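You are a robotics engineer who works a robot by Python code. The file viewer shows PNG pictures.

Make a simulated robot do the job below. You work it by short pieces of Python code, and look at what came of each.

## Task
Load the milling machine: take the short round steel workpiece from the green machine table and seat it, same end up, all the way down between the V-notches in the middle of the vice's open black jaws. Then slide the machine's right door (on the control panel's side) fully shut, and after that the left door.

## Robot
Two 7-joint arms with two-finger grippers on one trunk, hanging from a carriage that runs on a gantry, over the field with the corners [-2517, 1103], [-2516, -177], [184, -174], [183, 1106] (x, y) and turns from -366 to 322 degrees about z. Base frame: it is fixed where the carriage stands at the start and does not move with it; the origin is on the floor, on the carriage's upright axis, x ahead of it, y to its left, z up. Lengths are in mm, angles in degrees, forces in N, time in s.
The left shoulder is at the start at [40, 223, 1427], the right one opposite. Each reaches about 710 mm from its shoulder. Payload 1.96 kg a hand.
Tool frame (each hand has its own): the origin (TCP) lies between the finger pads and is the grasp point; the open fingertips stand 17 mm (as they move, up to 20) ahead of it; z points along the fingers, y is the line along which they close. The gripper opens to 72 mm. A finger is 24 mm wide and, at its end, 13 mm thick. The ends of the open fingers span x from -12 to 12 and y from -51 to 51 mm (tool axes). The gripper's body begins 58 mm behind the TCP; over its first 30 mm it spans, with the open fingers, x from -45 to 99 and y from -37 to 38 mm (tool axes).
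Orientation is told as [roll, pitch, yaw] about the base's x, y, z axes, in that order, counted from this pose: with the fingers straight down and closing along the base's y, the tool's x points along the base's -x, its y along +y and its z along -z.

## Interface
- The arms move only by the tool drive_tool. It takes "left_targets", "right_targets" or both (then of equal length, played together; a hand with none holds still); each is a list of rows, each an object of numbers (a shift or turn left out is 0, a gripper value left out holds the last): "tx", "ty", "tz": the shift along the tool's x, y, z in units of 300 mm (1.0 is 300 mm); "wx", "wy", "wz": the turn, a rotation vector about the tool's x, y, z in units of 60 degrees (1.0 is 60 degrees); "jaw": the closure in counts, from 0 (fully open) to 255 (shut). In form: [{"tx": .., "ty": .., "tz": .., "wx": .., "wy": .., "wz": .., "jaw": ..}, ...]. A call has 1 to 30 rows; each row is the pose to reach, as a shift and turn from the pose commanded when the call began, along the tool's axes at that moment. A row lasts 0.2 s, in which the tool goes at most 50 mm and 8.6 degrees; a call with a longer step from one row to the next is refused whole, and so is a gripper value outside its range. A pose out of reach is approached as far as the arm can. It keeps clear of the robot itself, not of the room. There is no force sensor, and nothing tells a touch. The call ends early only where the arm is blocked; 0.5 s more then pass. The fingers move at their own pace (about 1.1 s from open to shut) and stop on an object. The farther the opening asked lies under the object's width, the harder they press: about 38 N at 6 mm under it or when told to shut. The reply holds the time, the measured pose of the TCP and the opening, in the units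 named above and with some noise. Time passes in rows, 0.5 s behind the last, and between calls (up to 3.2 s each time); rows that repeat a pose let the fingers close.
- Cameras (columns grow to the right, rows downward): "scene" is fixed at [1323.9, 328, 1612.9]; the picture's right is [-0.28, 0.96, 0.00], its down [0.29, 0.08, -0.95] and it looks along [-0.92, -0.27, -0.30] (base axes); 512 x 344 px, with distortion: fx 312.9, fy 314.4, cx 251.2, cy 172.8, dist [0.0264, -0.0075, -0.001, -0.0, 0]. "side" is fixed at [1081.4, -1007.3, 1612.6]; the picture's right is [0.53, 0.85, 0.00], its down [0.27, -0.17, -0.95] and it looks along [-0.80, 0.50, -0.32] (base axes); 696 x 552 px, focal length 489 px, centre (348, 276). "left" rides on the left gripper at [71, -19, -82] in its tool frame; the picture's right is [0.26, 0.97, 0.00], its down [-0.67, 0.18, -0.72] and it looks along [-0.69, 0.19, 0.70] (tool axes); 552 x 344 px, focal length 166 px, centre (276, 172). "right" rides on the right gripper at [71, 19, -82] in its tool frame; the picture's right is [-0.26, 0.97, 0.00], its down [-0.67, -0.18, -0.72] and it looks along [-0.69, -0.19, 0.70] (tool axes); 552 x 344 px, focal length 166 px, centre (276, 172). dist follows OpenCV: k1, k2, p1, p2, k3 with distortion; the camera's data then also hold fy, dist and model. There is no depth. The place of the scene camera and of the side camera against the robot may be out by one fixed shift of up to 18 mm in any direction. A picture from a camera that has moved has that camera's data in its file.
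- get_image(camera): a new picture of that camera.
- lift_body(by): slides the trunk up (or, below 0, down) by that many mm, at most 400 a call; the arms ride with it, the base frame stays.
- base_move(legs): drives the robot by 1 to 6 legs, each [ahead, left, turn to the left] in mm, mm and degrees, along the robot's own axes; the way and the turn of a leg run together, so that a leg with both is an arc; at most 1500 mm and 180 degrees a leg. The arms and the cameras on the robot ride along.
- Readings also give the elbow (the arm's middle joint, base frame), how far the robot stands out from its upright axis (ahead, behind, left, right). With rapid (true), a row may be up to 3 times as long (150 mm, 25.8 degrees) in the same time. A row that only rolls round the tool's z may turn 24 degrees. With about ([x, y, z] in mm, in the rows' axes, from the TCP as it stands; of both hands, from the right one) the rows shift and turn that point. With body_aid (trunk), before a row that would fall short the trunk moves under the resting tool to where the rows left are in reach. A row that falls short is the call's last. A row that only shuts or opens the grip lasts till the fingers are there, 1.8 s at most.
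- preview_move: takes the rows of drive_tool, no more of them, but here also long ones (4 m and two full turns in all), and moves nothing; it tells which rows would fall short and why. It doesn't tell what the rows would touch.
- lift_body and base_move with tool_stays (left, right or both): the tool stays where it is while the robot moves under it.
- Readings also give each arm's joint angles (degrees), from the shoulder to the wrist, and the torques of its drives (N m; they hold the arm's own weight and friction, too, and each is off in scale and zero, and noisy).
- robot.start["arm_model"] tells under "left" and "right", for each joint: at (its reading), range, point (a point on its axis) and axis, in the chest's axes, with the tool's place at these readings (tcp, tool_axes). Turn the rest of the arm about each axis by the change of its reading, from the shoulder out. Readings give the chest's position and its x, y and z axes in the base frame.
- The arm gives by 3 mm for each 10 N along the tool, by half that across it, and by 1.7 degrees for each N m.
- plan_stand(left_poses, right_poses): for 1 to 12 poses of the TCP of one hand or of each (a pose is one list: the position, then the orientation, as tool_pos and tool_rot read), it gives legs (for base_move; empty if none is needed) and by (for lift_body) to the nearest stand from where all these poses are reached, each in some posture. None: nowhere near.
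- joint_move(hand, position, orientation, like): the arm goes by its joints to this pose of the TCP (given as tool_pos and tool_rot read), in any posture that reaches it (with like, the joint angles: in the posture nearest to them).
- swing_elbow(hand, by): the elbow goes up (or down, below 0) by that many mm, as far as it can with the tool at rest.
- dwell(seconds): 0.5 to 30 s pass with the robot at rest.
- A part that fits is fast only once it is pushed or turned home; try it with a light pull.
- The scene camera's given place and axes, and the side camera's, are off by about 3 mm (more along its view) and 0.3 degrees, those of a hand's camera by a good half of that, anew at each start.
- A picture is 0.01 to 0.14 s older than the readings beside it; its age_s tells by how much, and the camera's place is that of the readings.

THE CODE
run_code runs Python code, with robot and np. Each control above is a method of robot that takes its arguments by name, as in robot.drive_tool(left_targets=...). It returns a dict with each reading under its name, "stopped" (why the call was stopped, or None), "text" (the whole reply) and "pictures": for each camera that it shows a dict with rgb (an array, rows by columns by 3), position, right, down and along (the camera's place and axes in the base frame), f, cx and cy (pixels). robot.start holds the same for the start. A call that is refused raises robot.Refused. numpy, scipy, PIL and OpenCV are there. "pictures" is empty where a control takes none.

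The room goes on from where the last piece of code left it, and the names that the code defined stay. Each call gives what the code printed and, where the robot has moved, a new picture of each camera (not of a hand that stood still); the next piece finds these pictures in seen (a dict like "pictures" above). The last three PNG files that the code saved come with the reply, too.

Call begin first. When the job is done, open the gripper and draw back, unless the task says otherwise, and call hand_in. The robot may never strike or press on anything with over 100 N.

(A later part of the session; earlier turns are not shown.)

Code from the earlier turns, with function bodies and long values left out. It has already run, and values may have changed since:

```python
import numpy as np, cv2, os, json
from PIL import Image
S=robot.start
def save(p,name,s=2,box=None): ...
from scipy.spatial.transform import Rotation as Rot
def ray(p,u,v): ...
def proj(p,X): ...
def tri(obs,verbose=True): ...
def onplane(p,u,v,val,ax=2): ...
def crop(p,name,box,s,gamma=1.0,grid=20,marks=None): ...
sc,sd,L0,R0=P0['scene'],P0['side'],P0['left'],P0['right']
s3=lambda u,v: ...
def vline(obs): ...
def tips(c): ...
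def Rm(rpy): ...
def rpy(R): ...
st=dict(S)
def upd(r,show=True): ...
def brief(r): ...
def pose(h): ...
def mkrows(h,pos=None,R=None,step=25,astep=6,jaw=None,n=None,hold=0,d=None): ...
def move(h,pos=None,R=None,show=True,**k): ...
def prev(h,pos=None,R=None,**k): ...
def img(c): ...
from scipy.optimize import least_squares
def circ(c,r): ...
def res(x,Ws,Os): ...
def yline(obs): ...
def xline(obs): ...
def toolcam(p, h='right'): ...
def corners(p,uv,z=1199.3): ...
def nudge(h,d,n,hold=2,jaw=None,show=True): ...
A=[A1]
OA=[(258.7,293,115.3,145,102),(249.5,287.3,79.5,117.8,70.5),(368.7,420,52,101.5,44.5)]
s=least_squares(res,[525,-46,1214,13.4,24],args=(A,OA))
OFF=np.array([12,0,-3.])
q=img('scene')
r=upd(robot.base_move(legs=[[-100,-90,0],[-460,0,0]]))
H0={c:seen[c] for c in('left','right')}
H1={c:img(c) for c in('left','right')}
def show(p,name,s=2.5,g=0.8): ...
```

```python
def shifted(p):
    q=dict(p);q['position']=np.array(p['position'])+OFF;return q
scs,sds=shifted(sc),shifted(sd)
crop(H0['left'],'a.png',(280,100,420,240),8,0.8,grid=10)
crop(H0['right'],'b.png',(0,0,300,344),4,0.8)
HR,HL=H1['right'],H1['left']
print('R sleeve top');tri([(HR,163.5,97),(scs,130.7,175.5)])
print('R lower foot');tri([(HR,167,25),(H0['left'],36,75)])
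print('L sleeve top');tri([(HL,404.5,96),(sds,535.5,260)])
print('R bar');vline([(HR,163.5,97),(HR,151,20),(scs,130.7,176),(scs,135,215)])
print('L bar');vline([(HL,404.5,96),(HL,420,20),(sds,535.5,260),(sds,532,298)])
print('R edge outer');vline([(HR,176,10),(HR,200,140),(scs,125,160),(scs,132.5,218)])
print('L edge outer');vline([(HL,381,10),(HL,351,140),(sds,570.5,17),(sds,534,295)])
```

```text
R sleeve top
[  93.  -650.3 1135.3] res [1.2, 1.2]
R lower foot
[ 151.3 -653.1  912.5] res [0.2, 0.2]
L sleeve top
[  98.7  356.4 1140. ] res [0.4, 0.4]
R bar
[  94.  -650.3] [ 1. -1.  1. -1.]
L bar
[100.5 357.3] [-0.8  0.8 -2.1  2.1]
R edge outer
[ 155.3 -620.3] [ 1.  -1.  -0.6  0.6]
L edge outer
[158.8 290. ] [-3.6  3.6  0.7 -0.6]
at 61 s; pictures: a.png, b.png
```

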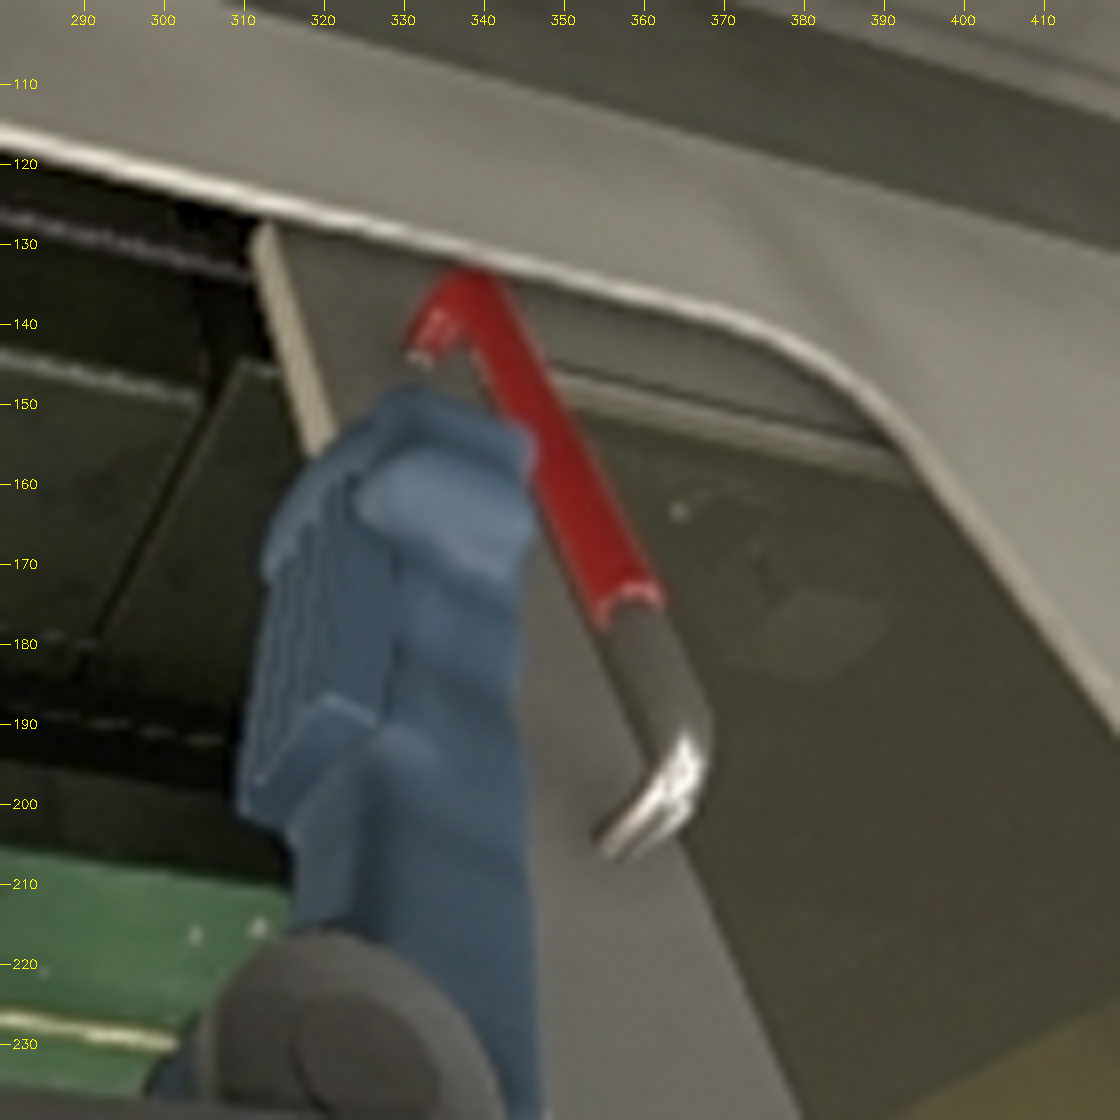

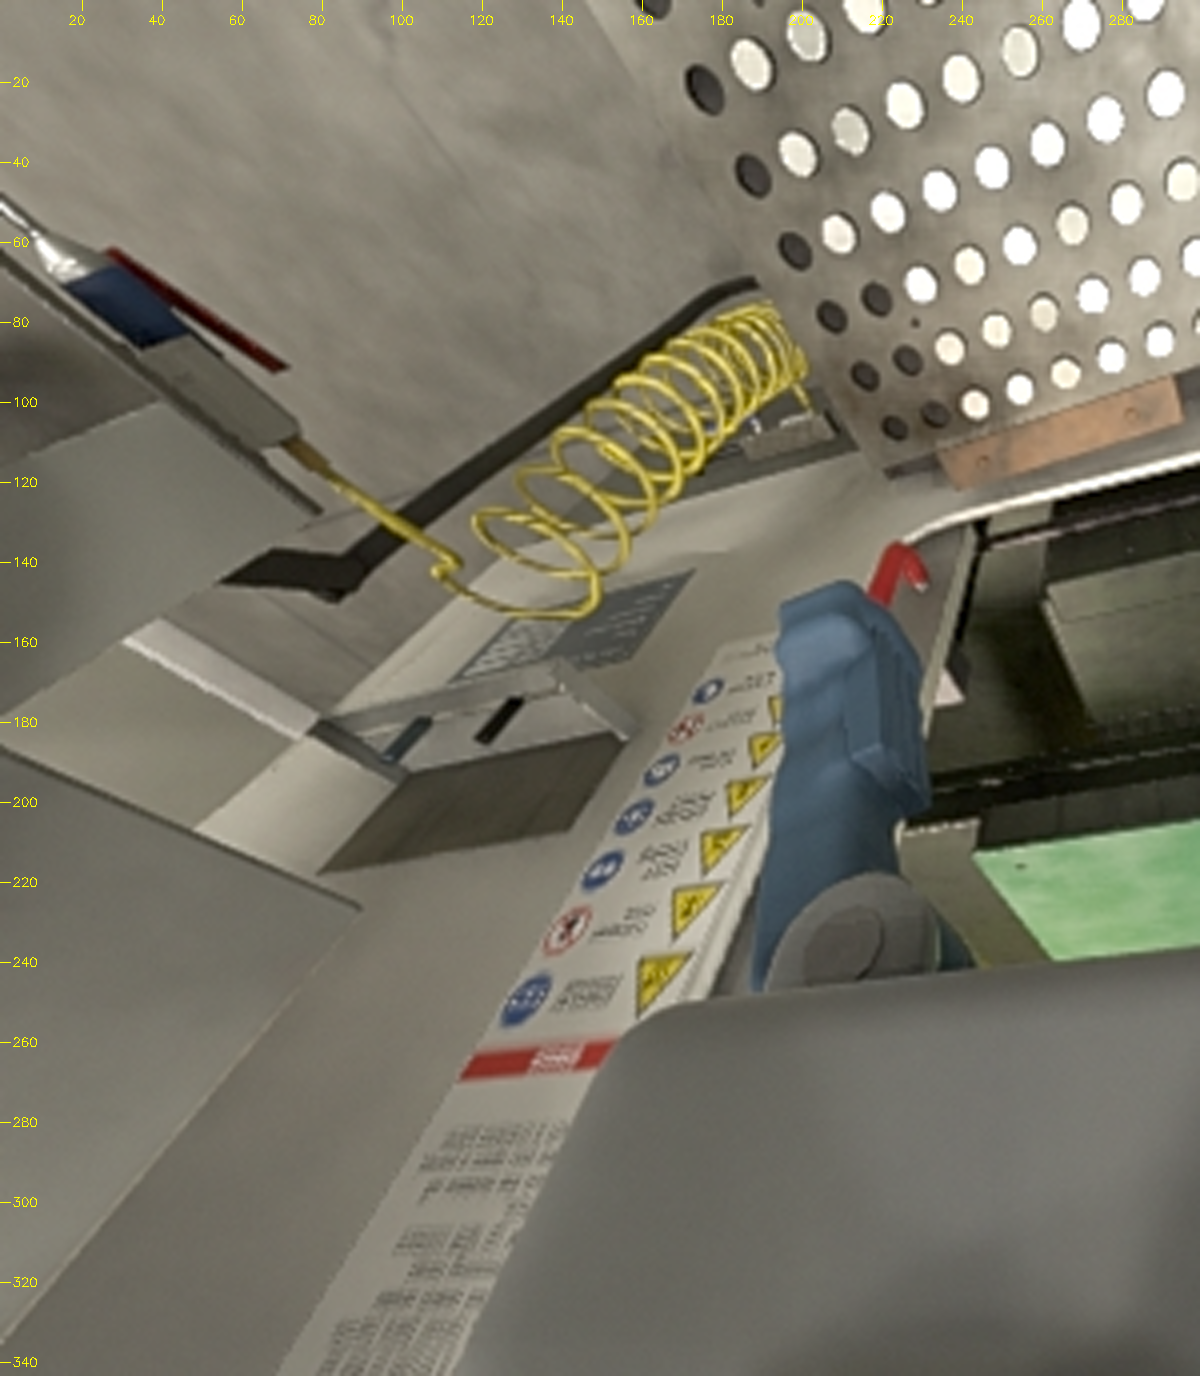

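```python
H0R,H0L=H0['right'],H0['left']
print('panel corner');tri([(H0R,89.5,226.5),(HR,70,192.5)])
print('sticker red');tri([(H0R,114.5,270),(HR,124.5,204)])
print('shelf corner');tri([(H0R,137,167),(HR,47,86)])
print('shelf wall');tri([(H0R,157,184),(HR,95,107)])
print('type plate');tri([(H0R,173,142),(HR,57,15.5)])
print('air gun blue');tri([(H0R,30,74),(scs,138.5,159.5)])
print('air gun lever tip');tri([(H0R,70,91),(scs,132.5,167)])
print('coil');tri([(H0R,149,148),(HR,35,58)])
print('L upper foot');tri([(H0L,356,205.5),(HL,378.5,132.5)])
print('L lower foot');tri([(H0L,332,144),(HL,403.5,17.5)])
print('L sleeve');tri([(H0L,358,175),(HL,404.5,96),(sds,535.5,260)])
print('R lower foot');tri([(H0R,230.5,146),(HR,167,25),(H0L,36,75)])
print('R upper foot',onplane(HR,185.5,134,153,0).round(0))
for x in(125,135,145): print('R wall edge',x,onplane(HR,172,170,x,0).round(0),onplane(HR,183,240,x,0).round(0),onplane(H0R,180,243,x,0).round(0))
print('L wall edge');vline([(HL,470,160),(HL,440,290),(H0L,410,180)])
print('panel low edge',onplane(H0R,0,186,1300).round(0),onplane(HR,0,197,1300).round(0))
for z in (1100,1150,1200): print(z,onplane(H0R,0,186,z).round(0),onplane(H0R,0,49,z).round(0),onplane(scs,145,156,z).round(0))
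```

```text
panel corner
[   1.5 -816.7 1322.6] res [1.4, 1.4]
sticker red
[ 143.5 -883.9 1365.3] res [0.6, 0.6]
shelf corner
[  73.3 -979.6 1026.2] res [5.5, 5.5]
shelf wall
[ 132.  -915.5 1076.7] res [1.7, 1.7]
type plate
[ 130.8 -998.6  776.1] res [2.1, 2.1]
air gun blue
[-248.  -849.6 1113.8] res [2.2, 2.2]
air gun lever tip
[-201.7 -860.6 1076.1] res [0.9, 0.9]
coil
[   2.7 -852.8 1039.1] res [1.1, 1.1]
L upper foot
[ 143.   347.1 1219.4] res [0.1, 0.1]
L lower foot
[132.6 339.  941. ] res [1.0, 1.0]
L sleeve
[  98.4  355.8 1139.5] res [1.6, 1.2, 0.5]
R lower foot
[ 150.  -653.8  911.7] res [3.2, 1.5, 1.7]
R upper foot [ 153. -657. 1210.]
R wall edge 125 [ 125. -692. 1302.] [ 125. -695. 1481.] [ 125. -692. 1323.]
R wall edge 135 [ 135. -701. 1300.] [ 135. -704. 1485.] [ 135. -702. 1318.]
R wall edge 145 [ 145. -710. 1298.] [ 145. -714. 1488.] [ 145. -712. 1313.]
L wall edge
[180.2 722.6] [-0.  0.  0.]
panel low edge [-125. -877. 1300.] [   -0. -1015.  1300.]
1100 [  -31. -1449.  1100.] [-293. -872. 1100.] [-374. -890. 1100.]
1150 [  -54. -1306.  1150.] [-282. -805. 1150.] [-206. -770. 1150.]
1200 [  -78. -1163.  1200.] [-272. -737. 1200.] [ -39. -651. 1200.]
at 61 s; pictures: none, as the robot has not moved
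```

```python
for x in(130,140,150): print(x,'L wall edge',onplane(HL,470,160,x,0).round(0),onplane(HL,440,290,x,0).round(0),onplane(H0L,410,180,x,0).round(0),onplane(HL,495,50,x,0).round(0))
print('seam');tri([(H0L,251,105),(H0R,383,88)])
print('table corners');tri([(H0L,33,170),(H0R,243,213),(HR,218,115.5),(HL,22.5,23)])
print(onplane(L0,476,141,1072).round(0), onplane(scs,450,268,1072).round(0))
print('blocks', tri([(scs,124,212),(sds,284,411)]), tri([(scs,408,255),(sds,609.5,300.5)]))
for z in (1100,):
  for pit in(-90,-70):
    print(robot.plan_stand(right_poses=[[94,y,z,0,pit,0] for y in(-650,-500,-350,-200,-60)]+[[0,-650,z,0,pit,0]])['text'])
```

```text
130 L wall edge [ 130.  639. 1233.] [ 130.  639. 1613.] [ 130.  628. 1068.] [130. 638. 927.]
140 L wall edge [ 140.  656. 1230.] [ 140.  656. 1620.] [ 140.  647. 1056.] [140. 655. 915.]
150 L wall edge [ 150.  672. 1227.] [ 150.  672. 1627.] [ 150.  666. 1043.] [150. 671. 904.]
seam
[136.3  -3.8 772.5] res [1.7, 1.7]
table corners
[ 420.5 -690.7 1071.4] res [3.7, 1.4, 5.6, 2.9]
[ 423.  645. 1072.] [ 414.  660. 1072.]
[ 209.6 -625.5  981.7] res [11.7, 11.7]
[241.4 588.5 995.5] res [1.9, 1.9]
blocks [ 209.55104005 -625.4846638   981.69378865] [241.4295998  588.47683089 995.48993313]
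legs: [[150.0, 0.0, 0.0]]
by: -200.0
legs: [[150.0, 0.0, 0.0]]
by: -100.0
at 61 s; pictures: scene, side
```

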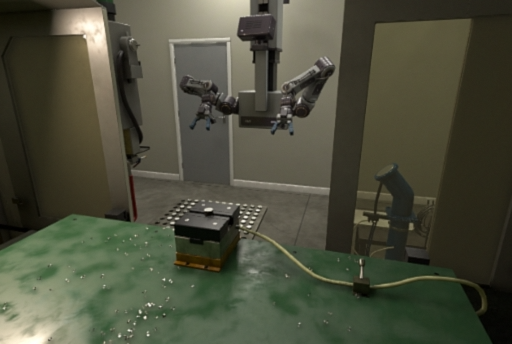

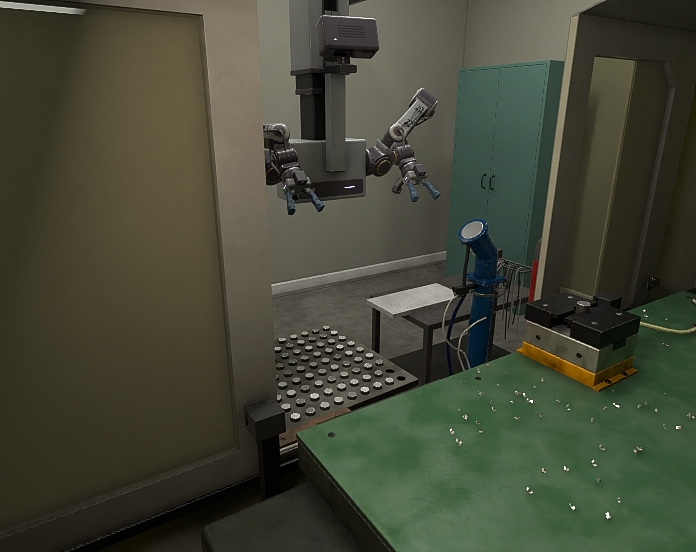

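```python
upd(robot.base_move(legs=[[60,-25,0.7]]),False)
upd(robot.lift_body(by=-200))
def ok(h,pos,R,**k):
    t=robot.preview_move(**{h+'_targets':mkrows(h,pos,R,**k)})['text']; print(h,pos,t); return t.startswith('every row')
if ok('left',[-50,220,1150],[0,-50,0]): move('left',[-50,220,1150],[0,-50,0])
ok('right',[0,-560,1100],[0,-90,0]); ok('right',[0,-560,1100],[0,-70,0])
```

```text
t 65.1 stopped None | base [-440.9, -144.2, 0.3] chest z 1227.5
  left [-68.5, 35.5, 1148.5] [0.1, -47.3, 0.5] w 71.9 elb [-294.3, 191.4, 1431.8] q [155.6, 30.2, 47.3, 143.7, 56.8, 15.2, 12.9]
  right [-70.6, -397.5, 1152.0] [-0.1, -44.5, 0.7] w 71.9 elb [-320.7, -585.0, 1351.1] q [156.0, 61.4, 49.0, 143.8, 68.5, 11.1, -13.6]
left [-50, 220, 1150] every row is in reach
t 67.2 stopped None | base [-440.9, -144.2, 0.3] chest z 1228.0
  left [-50.2, 220.6, 1150.4] [-0.1, -50.0, -0.2] w 71.9 elb [-385.8, 338.2, 1233.7] q [138.3, 91.7, 67.7, 130.5, 71.0, 14.9, -54.2]
  right [-70.6, -397.5, 1151.8] [-0.1, -44.5, 0.7] w 71.9 elb [-320.7, -585.0, 1351.1] q [155.9, 61.5, 48.9, 143.8, 68.4, 11.3, -13.7]
right [0, -560, 1100] every row is in reach
right [0, -560, 1100] every row is in reach
at 67 s; pictures: scene, right, left, side
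```

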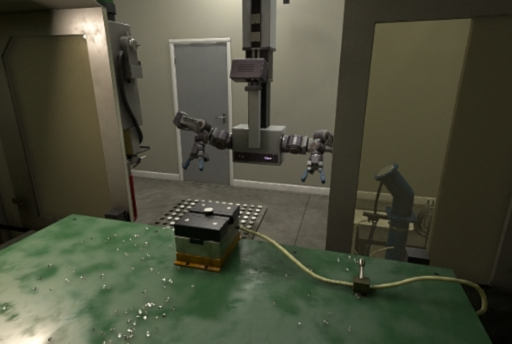

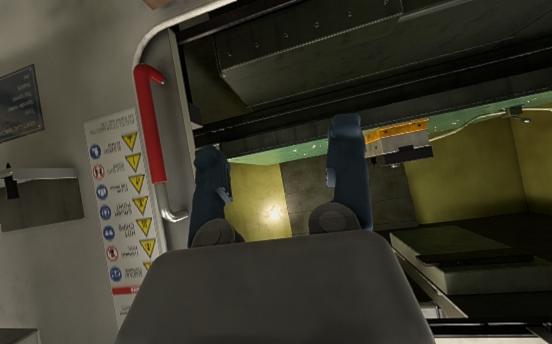

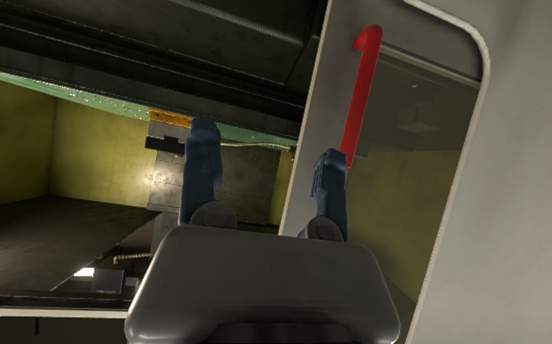

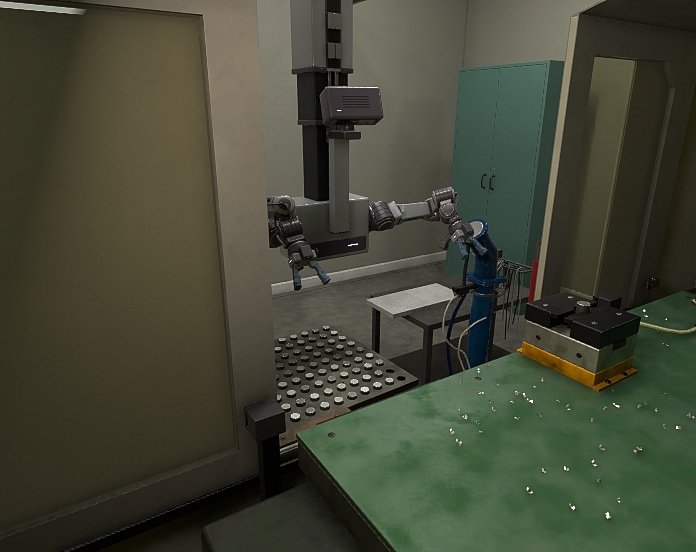

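```python
H2={c:seen[c] for c in('left','right')}
move('right',[0,-560,1090],[0,-90,0],show=False)
H3=img('right')
if ok('right',[20,-650,1090],[0,-90,0]): move('right',[20,-650,1090],[0,-90,0],hold=1)
H4=img('right')
crop(H3,'a.png',(100,0,400,260),4,0.8,grid=10)
crop(H4,'b.png',(150,0,400,260),4,0.8,grid=10,marks=proj(H4,[[94,-650.3,z] for z in range(1000,1220,20)]))
```

```text
right [20, -650, 1090] every row is in reach
t 71.4 stopped None | base [-440.9, -144.2, 0.3] chest z 1228.5
  left [-50.1, 220.7, 1150.7] [0.0, -50.0, -0.1] w 71.9 elb [-387.4, 342.8, 1235.0] q [137.1, 91.7, 68.8, 130.6, 70.9, 15.1, -54.0]
  right [19.4, -649.6, 1088.5] [161.2, -89.7, -161.3] w 71.9 elb [-382.3, -627.3, 1218.3] q [64.6, 91.7, 77.2, 92.6, -38.5, 1.2, -90.8]
at 71 s; pictures: scene, right, side, a.png, b.png
```

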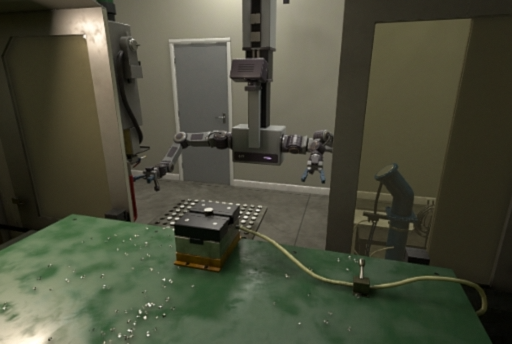

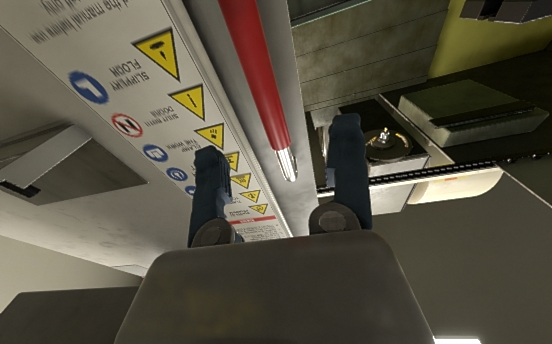

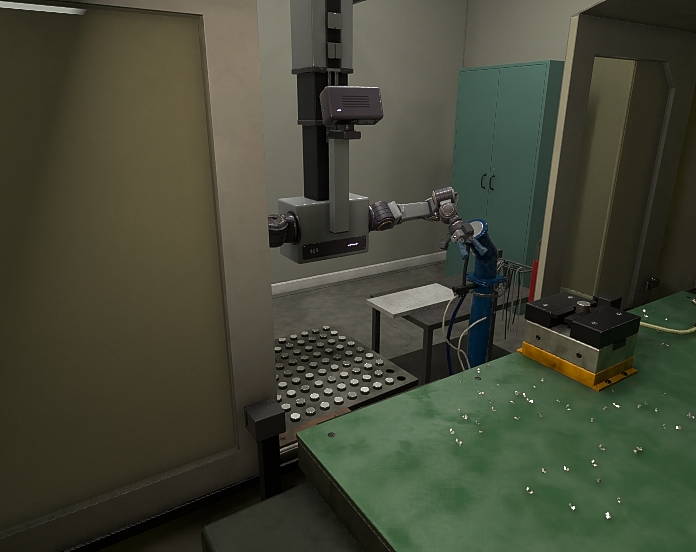

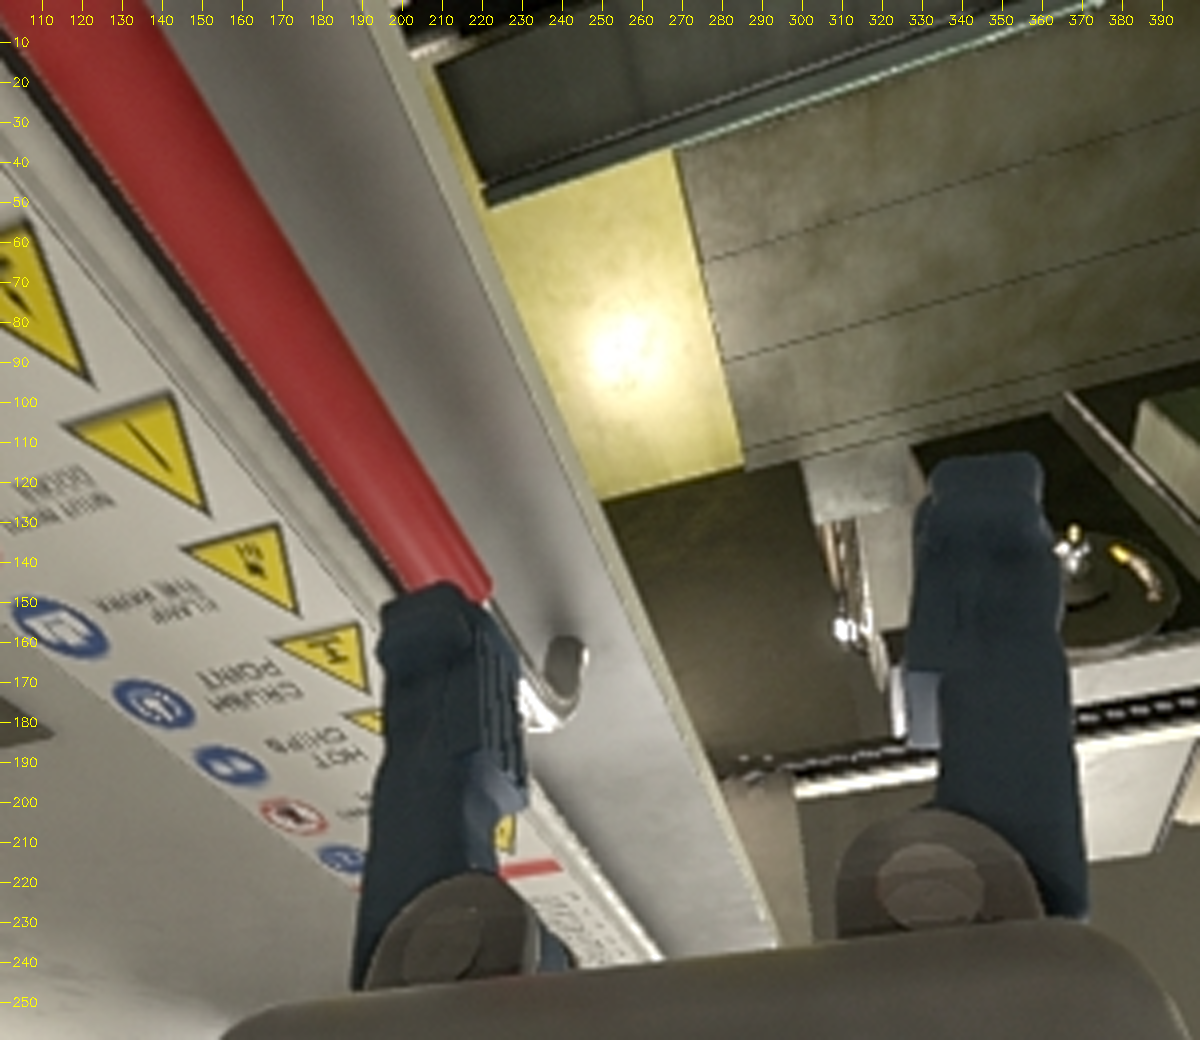

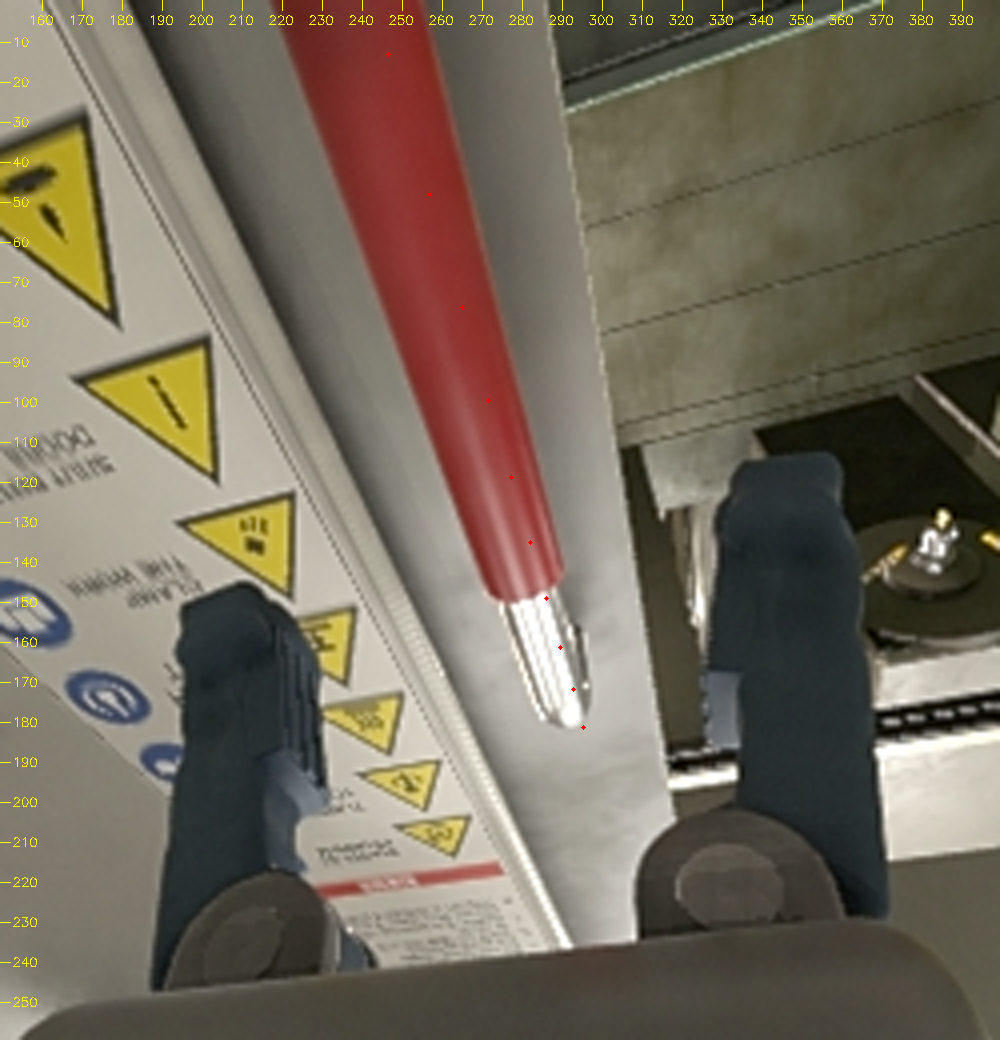

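```python
def red_edges(p,vs,ur):
    a=p['rgb'].astype(float); m=(a[...,0]>1.7*a[...,1])&(a[...,0]>1.7*a[...,2])&(a[...,0]>35)
    out=[]
    for v in vs:
        us=np.where(m[v,ur[0]:ur[1]])[0]+ur[0]
        if len(us)>3 and us.max()-us.min()<len(us)+3: out.append((v,us.min()-.5,us.max()+.5))
    return out
def fitbar(views,x0):
    rows=[]
    for p,vs,ur in views:
        for v,a,b in red_edges(p,vs,ur):
            for u,sg in((a,1),(b,-1)):
                o,d=ray(p,u,v);n=np.array([-d[1],d[0]]);n/=np.linalg.norm(n); rows.append((n,o[:2],sg))
    s=least_squares(lambda x:np.array([abs(n@(x[:2]-o))-x[2] for n,o,sg in rows]),x0,loss='soft_l1')
    print('bar',s.x.round(1),'rms',s.fun.std().round(2),len(rows)); return s.x
bar=fitbar([(H3,range(10,130,8),(90,240)),(H4,range(10,135,8),(200,300)),(H2['right'],range(100,175,8),(132,175))],[94,-652,11])
print('edge');vline([(H3,201,30),(H3,265,170),(H4,289,20),(H4,313,170)])
print('foot');tri([(H3,241,162),(H2['right'],186,215)])
# preview: approach then slide
P,R=pose('right')
def rows_path(h,pts,R=None):
    P,Rc=pose(h); w=np.zeros(3) if R is None else Rot.from_matrix(Rc.T@Rm(R)).as_rotvec(degrees=True)
    return [dict(zip(('tx','ty','tz','wx','wy','wz'),[float(x) for x in list(Rc.T@(np.array(q,float)-P)/300)+list(w/60)])) for q in pts]
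print(robot.preview_move(right_targets=rows_path('right',[[60,-653,1090],[95,-653,1090]]+[[95,y,1090] for y in range(-620,0,30)]))['text'])
```

```text
bar [  94.9 -654.5   11.8] rms 0.48 82
edge
[ 149.4 -621.5] [ 0.9 -0.9 -0.1  0.1]
foot
[ 162.2 -665.4 1215.8] res [1.7, 1.7]
every row is in reach
at 71 s; pictures: scene, side
```

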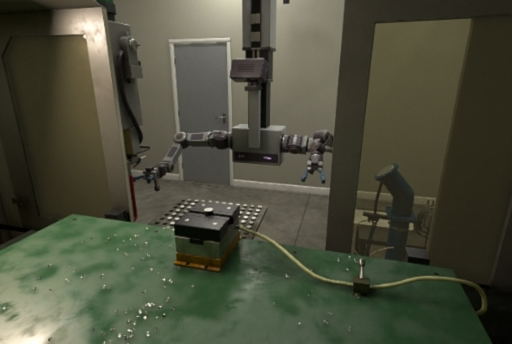

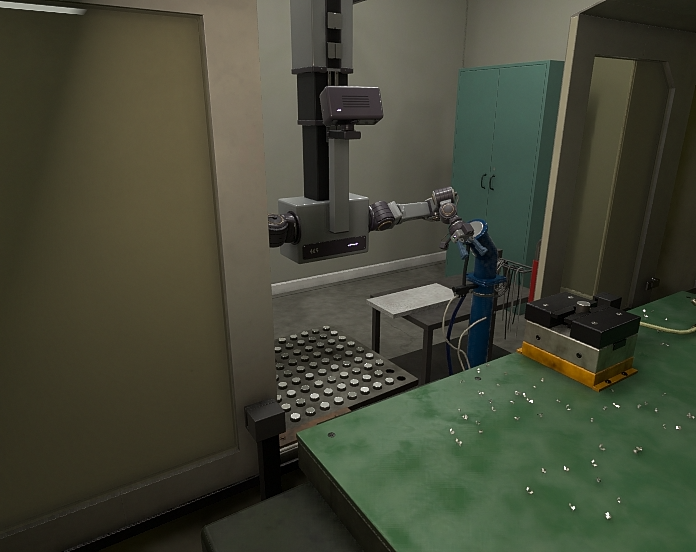

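```python
move('right',[60,-654.5,1090],[0,-90,0],step=15,show=False)
move('right',[96,-654.5,1090],[0,-90,0],step=10,hold=1)
print(st['right_joint torques'])
p=img('right'); b=fitbar([(p,range(10,110,8),(150,325))],[95,-654,11.8])
upd(robot.drive_tool(right_targets=[{'jaw':j} for j in (60,110,150,175,200,230,255)]))
print(st['right_joint torques'])
```

```text
t 73.9 stopped None | base [-440.9, -144.2, 0.3] chest z 1224.7
  left [-49.9, 220.6, 1150.8] [0.0, -50.0, -0.1] w 71.9 elb [-383.6, 340.2, 1229.0] q [137.4, 91.3, 69.1, 130.4, 71.5, 14.7, -53.7]
  right [95.6, -653.3, 1090.3] [-134.5, -89.9, 134.5] w 71.9 elb [-324.9, -614.5, 1190.4] q [67.7, 77.3, 82.3, 74.2, -29.8, -1.4, -87.0]
[10.78, 6.04, 5.85, -0.27, -2.04, 0.11, 0.0]
bar [  16.8 -634.1   -0. ] rms 0.0 26
t 76.7 stopped None | base [-440.9, -144.3, 0.3] chest z 1223.8
  left [-50.3, 217.9, 1149.2] [-0.1, -50.0, 0.0] w 71.9 elb [-383.6, 340.2, 1229.0] q [137.4, 91.4, 69.1, 130.4, 71.5, 14.7, -53.7]
  right [98.4, -656.7, 1090.4] [-22.8, -89.8, 22.5] w 19.9 elb [-320.7, -613.6, 1189.6] q [67.8, 77.0, 82.3, 73.6, -29.6, -1.5, -86.8]
[10.84, 3.12, 6.59, 1.55, -3.15, -1.09, -0.03]
at 77 s; pictures: scene, right, side
```

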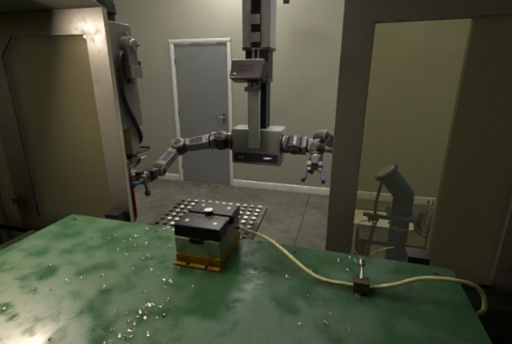

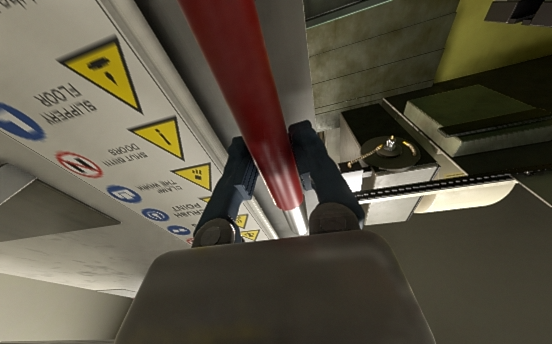

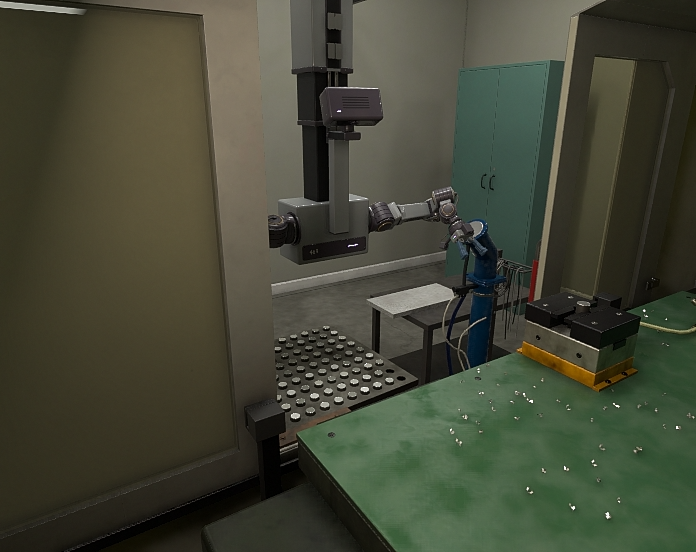

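```python
AM=S['arm_model']
def fk(h,q):
    m=AM[h]; pts=np.array(m['point'],float); ax=np.array(m['axis'],float); tcp=np.array(m['tcp'],float)
    pts=pts.copy(); ax=ax.copy()
    for i in range(7):
        Rr=Rot.from_rotvec(ax[i]/np.linalg.norm(ax[i])*np.radians(q[i]-m['at'][i])).as_matrix()
        pts[i+1:]=(pts[i+1:]-pts[i])@Rr.T+pts[i]; ax[i+1:]=ax[i+1:]@Rr.T; tcp=Rr@(tcp-pts[i])+pts[i]
    return pts,ax,tcp
def jac(h,q):
    pts,ax,tcp=fk(h,q); return np.array([np.r_[np.cross(ax[i],(tcp-pts[i])/1000),ax[i]] for i in range(7)])
def rel(h,rows_mm,jaw=None):
    rows=[dict(tx=float(t[0]/300),ty=float(t[1]/300),tz=float(t[2]/300)) for t in rows_mm]
    if jaw is not None:
        for r in rows: r['jaw']=jaw
    return upd(robot.drive_tool(**{h+'_targets':rows}),False)
LOG=[]
def rep(h,tag=''):
    P,R=pose(h); tau=np.array(st[h+'_joint torques']); J=jac(h,st[h+'_joint angles'])
    # lateral force: gravity acts only along z, so solve for a full wrench at the wrist joints
    w=np.linalg.lstsq(J,tau,rcond=None)[0]
    e=Rot.from_matrix(R@Rm([0,-90,0]).T).as_rotvec(degrees=True)
    print(tag,'pos',P,'roterr',e.round(1),'w',st[h+'_width'],'tau',tau,'F',w[:3].round(0),'stop',st['stopped']); LOG.append((tag,P,tau,st[h+'_joint angles']))
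rep('right','start'); ycmd=-654.5
for k in range(4):
    rel('right',[[0,5,0],[0,10,0]]); ycmd+=10; rep('right',ycmd)
```

```text
start pos [  98.4 -656.7 1090.4] roterr [-0.1  0.2 -0.3] w 19.9 tau [10.84  3.12  6.59  1.55 -3.15 -1.09 -0.03] F [-12.   8.  35.] stop None
-644.5 pos [  98.9 -649.5 1091.5] roterr [-0.1  0.2 -0.7] w 19.9 tau [11.55  0.82  6.62  3.06 -3.4  -1.7  -0.04] F [-10.  11.  34.] stop None
-634.5 pos [  98.4 -640.2 1091. ] roterr [-0.1  0.2 -0.8] w 19.9 tau [12.    0.25  6.95  3.9  -3.04 -1.68 -0.08] F [-11.  13.  38.] stop None
-624.5 pos [  98.5 -628.9 1090.9] roterr [-0.1  0.3 -0.9] w 19.9 tau [12.42  0.81  7.45  3.44 -3.64 -1.6  -0.02] F [-11.  10.  36.] stop None
-614.5 pos [  98.4 -619.4 1089.7] roterr [-0.1  0.1 -0.9] w 19.9 tau [11.27 -0.06  6.59  3.34 -3.01 -2.02 -0.04] F [-7.  8. 32.] stop None
at 80 s; pictures: scene, right, side
```

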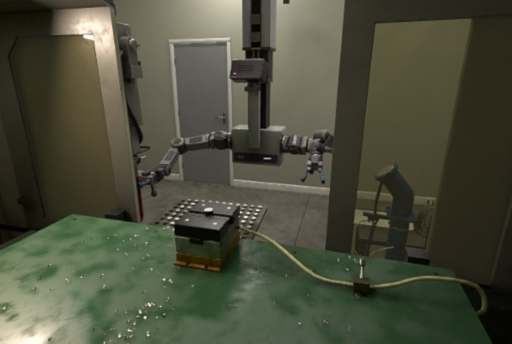

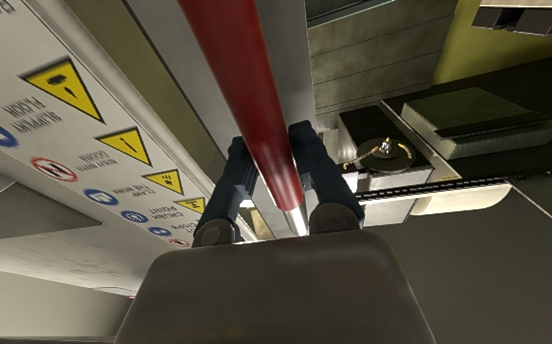

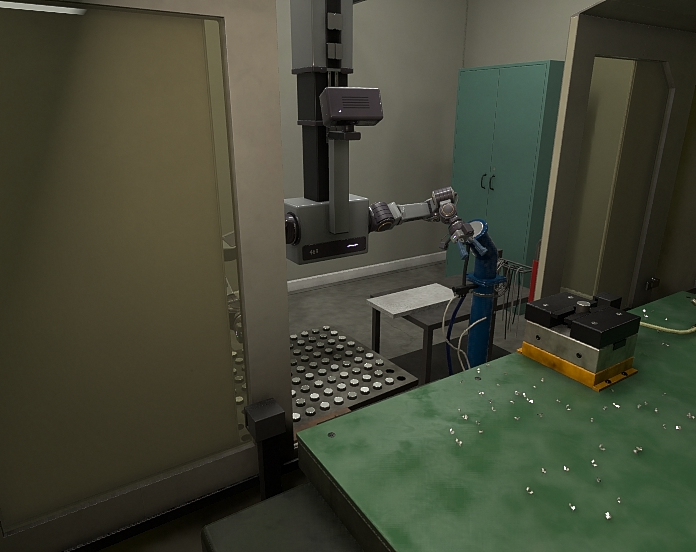

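```python
def smooth(L,vmax=12):
    n=int(np.ceil(abs(L)/vmax*1.3))+1; t=np.arange(1,n+1)/n
    w=np.minimum(1,np.minimum(np.arange(1,n+1),np.arange(n,0,-1))/3.); s=np.cumsum(w)/w.sum()
    return s*L
for k in range(4):
    rel('right',[[0,y,0] for y in smooth(115)]); ycmd+=115; rep('right',ycmd)
    if st['stopped'] or abs(st['right_tool_pos'][1]-ycmd)>11 or st['right_width']<17: break
```

```text
-499.5 pos [  97.9 -506.4 1090.2] roterr [-0.2  0.2 -1.3] w 19.9 tau [13.06 -2.74  7.42  5.6  -2.45 -2.61 -0.1 ] F [-2.  8. 34.] stop None
-384.5 pos [  98.1 -391.3 1090.6] roterr [-0.1  0.1 -1.1] w 19.9 tau [14.21 -5.4   6.32  5.6  -0.91 -2.76 -0.04] F [ 6.  9. 34.] stop None
-269.5 pos [  97.1 -275.5 1089.5] roterr [-0.1  0.1 -1.1] w 19.9 tau [16.03 -8.29  5.41  5.27  0.14 -2.72 -0.08] F [ 3. 17. 34.] stop None
-154.5 pos [  98.1 -160.8 1089.3] roterr [-0.   0.1 -1. ] w 19.9 tau [ 15.9  -10.51   4.03   4.32   0.94  -2.19  -0.08] F [-2. 20. 35.] stop None
at 93 s; pictures: scene, right, side
```

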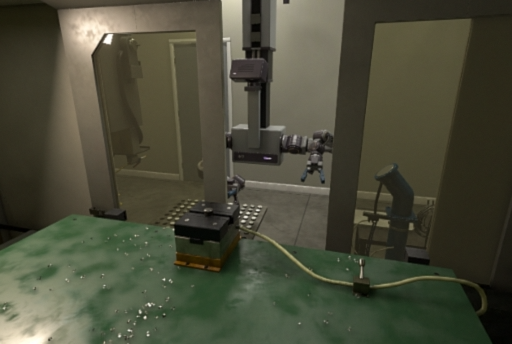

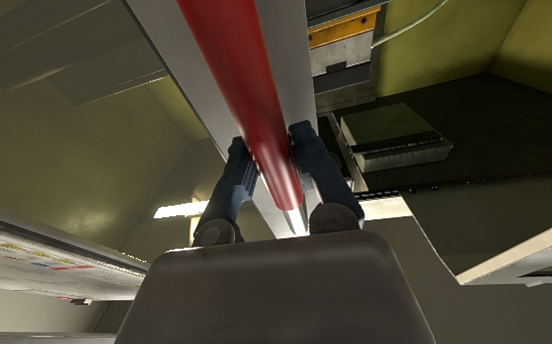

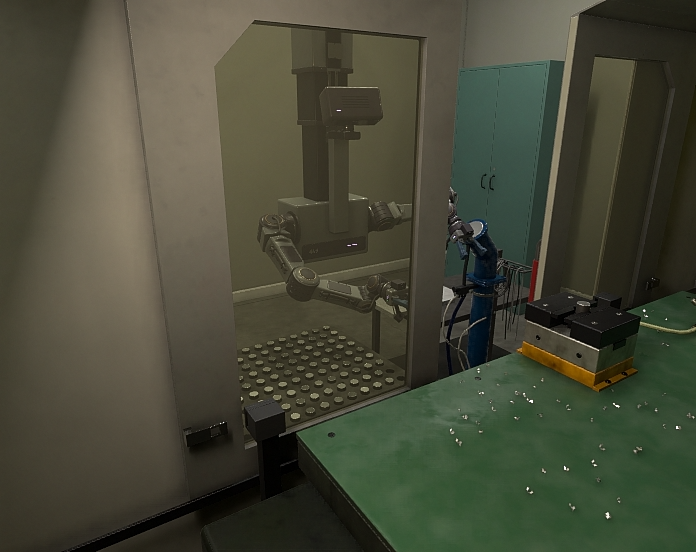

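```python
for k in range(26):
    rel('right',[[0,3,0],[0,6,0]]); ycmd+=6; rep('right',ycmd)
    if st['stopped'] or abs(st['right_tool_pos'][1]-ycmd)>11 or st['right_width']<17: break
q=img('side'); crop(q,'a.png',(170,370,330,480),8,0.55,grid=10)
```

```text
-148.5 pos [  98.  -153.5 1090.7] roterr [-0. -0. -1.] w 19.9 tau [ 15.79 -11.13   4.4    4.31   0.61  -2.29   0.05] F [-1. 23. 34.] stop None
-142.5 pos [  95.9 -148.8 1091.2] roterr [-0.  -0.  -0.9] w 19.9 tau [ 16.13 -10.78   4.41   4.32   0.7   -2.02  -0.04] F [-1. 21. 36.] stop None
-136.5 pos [  96.9 -142.7 1089.6] roterr [-0.  -0.  -0.9] w 19.9 tau [ 16.08 -10.8    4.09   3.86   0.38  -2.15  -0.06] F [-3. 22. 34.] stop None
-130.5 pos [  97.4 -135.  1090.8] roterr [-0.1  0.2 -0.8] w 19.9 tau [ 15.99 -10.49   4.06   3.91   0.61  -2.07   0.02] F [-1. 21. 34.] stop None
-124.5 pos [  96.9 -129.2 1089.7] roterr [-0.1  0.2 -0.8] w 19.9 tau [ 1.569e+01 -1.021e+01  4.110e+00  3.690e+00  6.300e-01 -2.080e+00
  1.000e-02] F [ 1. 20. 34.] stop None
-118.5 pos [  98.5 -123.4 1090.6] roterr [-0.1  0.1 -0.9] w 19.9 tau [ 1.595e+01 -1.012e+01  4.320e+00  3.950e+00  5.300e-01 -2.050e+00
 -1.000e-02] F [-0. 19. 35.] stop None
-112.5 pos [  97.8 -117.6 1090.2] roterr [-0.  -0.  -0.7] w 19.9 tau [ 14.29 -10.39   3.59   4.     0.79  -1.74  -0.05] F [-1. 20. 32.] stop None
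-106.5 pos [  97.2 -112.1 1089.8] roterr [-0.   0.1 -0.9] w 19.9 tau [ 13.99 -10.83   3.08   3.44   0.41  -1.84  -0.02] F [-3. 23. 29.] stop None
-100.5 pos [  97.4 -106.  1091.6] roterr [-0.   0.1 -0.7] w 19.9 tau [ 15.78 -11.34   4.     4.23   0.39  -2.21  -0.03] F [-1. 21. 35.] stop None
-94.5 pos [  99.1 -100.5 1091.6] roterr [-0.  -0.  -0.9] w 19.9 tau [ 14.38 -10.66   3.52   4.26   0.79  -1.92  -0.05] F [ 1. 19. 33.] stop None
-88.5 pos [  97.7  -94.1 1090.4] roterr [-0.  -0.  -0.7] w 19.9 tau [ 15.34 -12.5    3.39   4.15   0.38  -2.09  -0.04] F [ 0. 26. 33.] stop None
-82.5 pos [  98.1  -87.7 1091.2] roterr [-0.   0.1 -0.8] w 18.9 tau [ 15.37 -11.38   3.53   4.44   0.58  -2.08  -0.02] F [ 2. 21. 34.] stop None
-76.5 pos [  97.7  -81.5 1090.9] roterr [-0.  -0.  -0.8] w 18.9 tau [ 1.535e+01 -1.222e+01  3.130e+00  4.710e+00  5.900e-01 -2.160e+00
  1.000e-02] F [ 1. 23. 34.] stop None
-70.5 pos [  98.4  -76.1 1089.3] roterr [-0.1  0.2 -0.6] w 18.9 tau [ 15.01 -12.11   2.89   4.43   0.47  -2.34   0.04] F [ 3. 24. 32.] stop None
-64.5 pos [  98.6  -68.8 1090.8] roterr [-0.   0.1 -0.7] w 18.9 tau [ 1.510e+01 -1.159e+01  2.990e+00  4.300e+00  2.200e-01 -2.160e+00
 -1.000e-02] F [ 2. 22. 33.] stop None
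-58.5 pos [  98.2  -60.  1090.7] roterr [-0.   0.1 -0.7] w 18.9 tau [14.2  -6.1   3.13  2.7  -0.77 -1.15 -0.02] F [-2.  6. 33.] stop None
-52.5 pos [  98.3  -60.  1090.7] roterr [-0.1  0.1 -0.5] w 18.9 tau [ 13.22 -11.86   2.08   3.67   0.73  -1.79   0.02] F [ 7. 29. 26.] stop None
-46.5 pos [  98.3  -59.9 1090.7] roterr [-0.  -0.  -0.7] w 18.9 tau [ 11.82 -19.48   0.46   6.19   2.65  -2.54  -0.09] F [12. 53. 22.] stop None
at 108 s; pictures: scene, right, side, a.png
```

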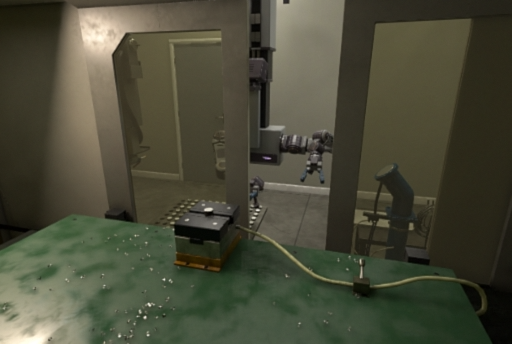

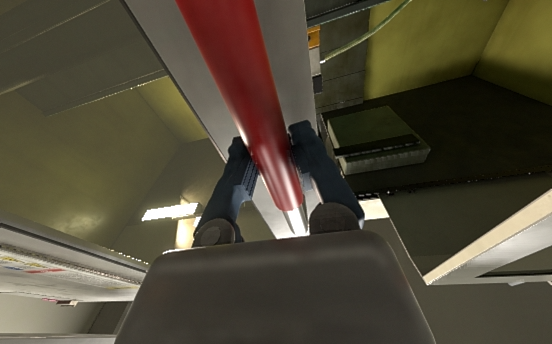

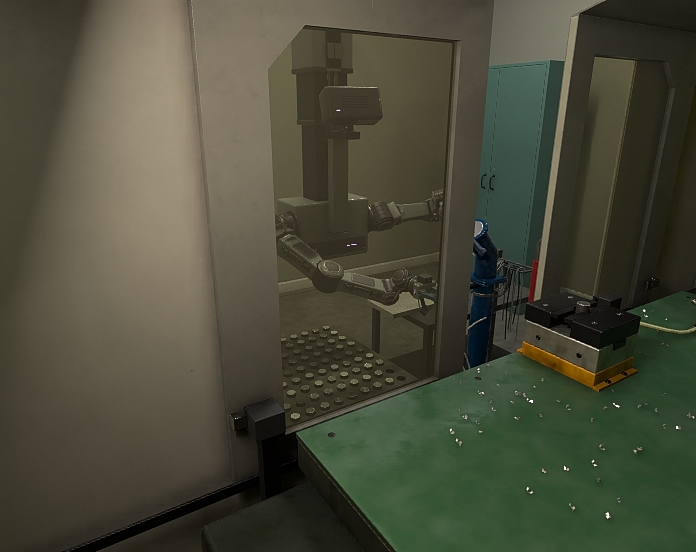

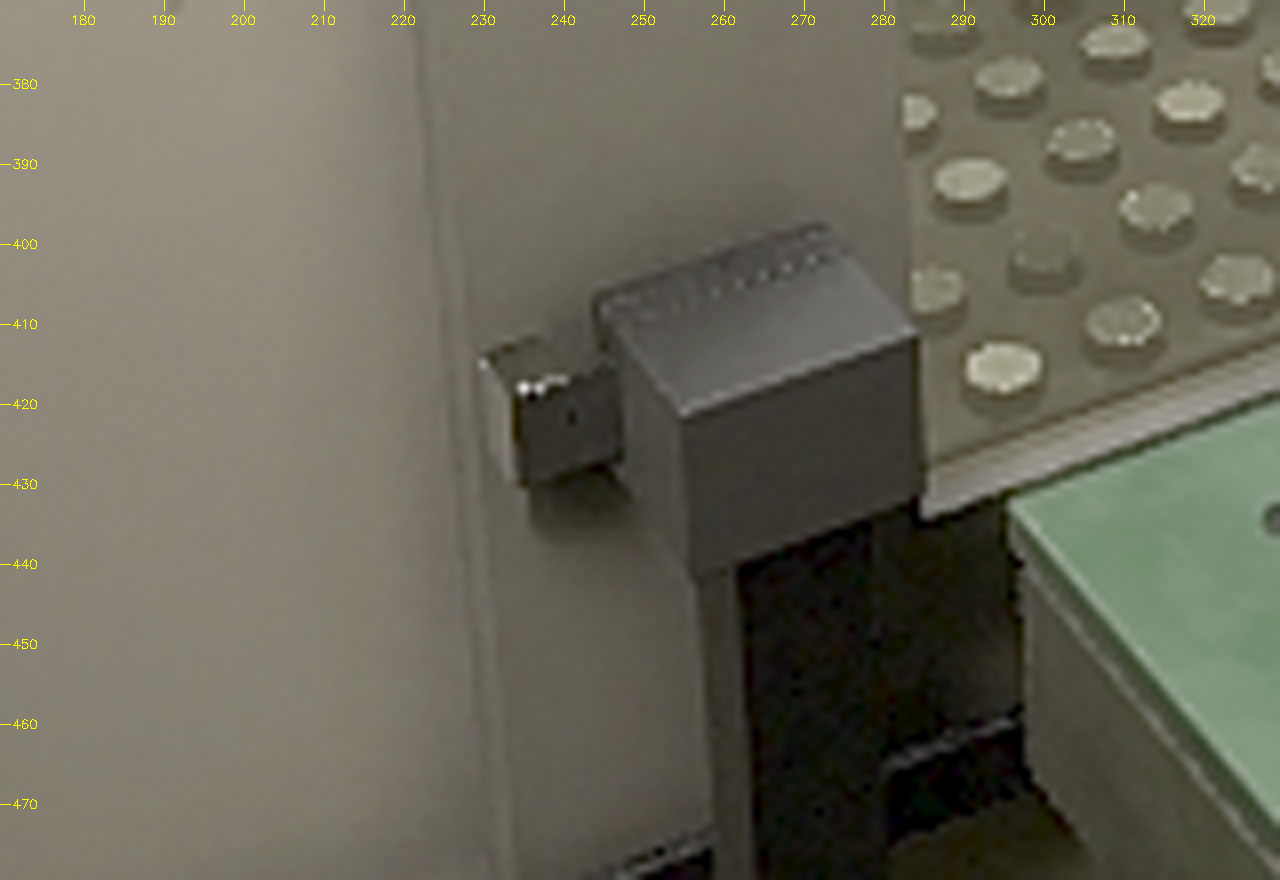

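```python
qR_closed=img('side')
rel('right',[[0,-5,0],[0,-10,0]]); ycmd-=10; rep('right',ycmd)
upd(robot.drive_tool(right_targets=[{'jaw':j} for j in (190,160,100,0)]),False); rep('right','open')
rel('right',[[0,0,-z] for z in (10,30,55,80,100)]); rep('right','back')
HRc=img('right')
if ok('right',[-20,-260,1110],[0,-80,0]): move('right',[-20,-260,1110],[0,-80,0])
q=img('side')
a=crop(qR_closed,'a.png',(210,385,300,450),8,0.55,grid=10);b=crop(q,'a.png',(210,385,300,450),8,0.55,grid=10)
Image.fromarray(np.hstack([a,b])).save('a.png')
ok('left',[0,280,1090],[0,-90,0])
```

```text
-56.5 pos [  98.3  -60.  1090.7] roterr [-0.   0.1 -0.9] w 18.9 tau [ 14.18 -10.51   2.49   2.96  -0.13  -1.45  -0.03] F [ 3. 24. 29.] stop None
open pos [  97.   -56.7 1090. ] roterr [ 0.  -0.   0.2] w 71.7 tau [14.37 -4.29  3.74  1.52 -1.1  -0.65 -0.04] F [-0.  3. 33.] stop None
back pos [  -3.4  -55.8 1090. ] roterr [ 0.  -0.1  0.1] w 71.7 tau [12.77  0.64  2.93 -1.21 -0.54 -0.4  -0.02] F [-43. -38.  46.] stop None
right [-20, -260, 1110] every row is in reach
t 114.8 stopped None | base [-440.9, -144.2, 0.3] chest z 1227.8
  left [-49.8, 220.1, 1149.1] [0.0, -50.0, -0.1] w 71.9 elb [-385.0, 341.4, 1233.8] q [137.2, 91.6, 68.9, 130.6, 71.0, 15.0, -54.0]
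  right [-21.3, -260.8, 1111.9] [0.9, -80.1, -1.2] w 71.7 elb [-168.2, -396.5, 1341.5] q [121.9, 9.0, 17.7, 134.9, -65.2, 96.4, -83.9]
left [0, 280, 1090] every row is in reach
at 115 s; pictures: scene, right, left, side, a.png
```

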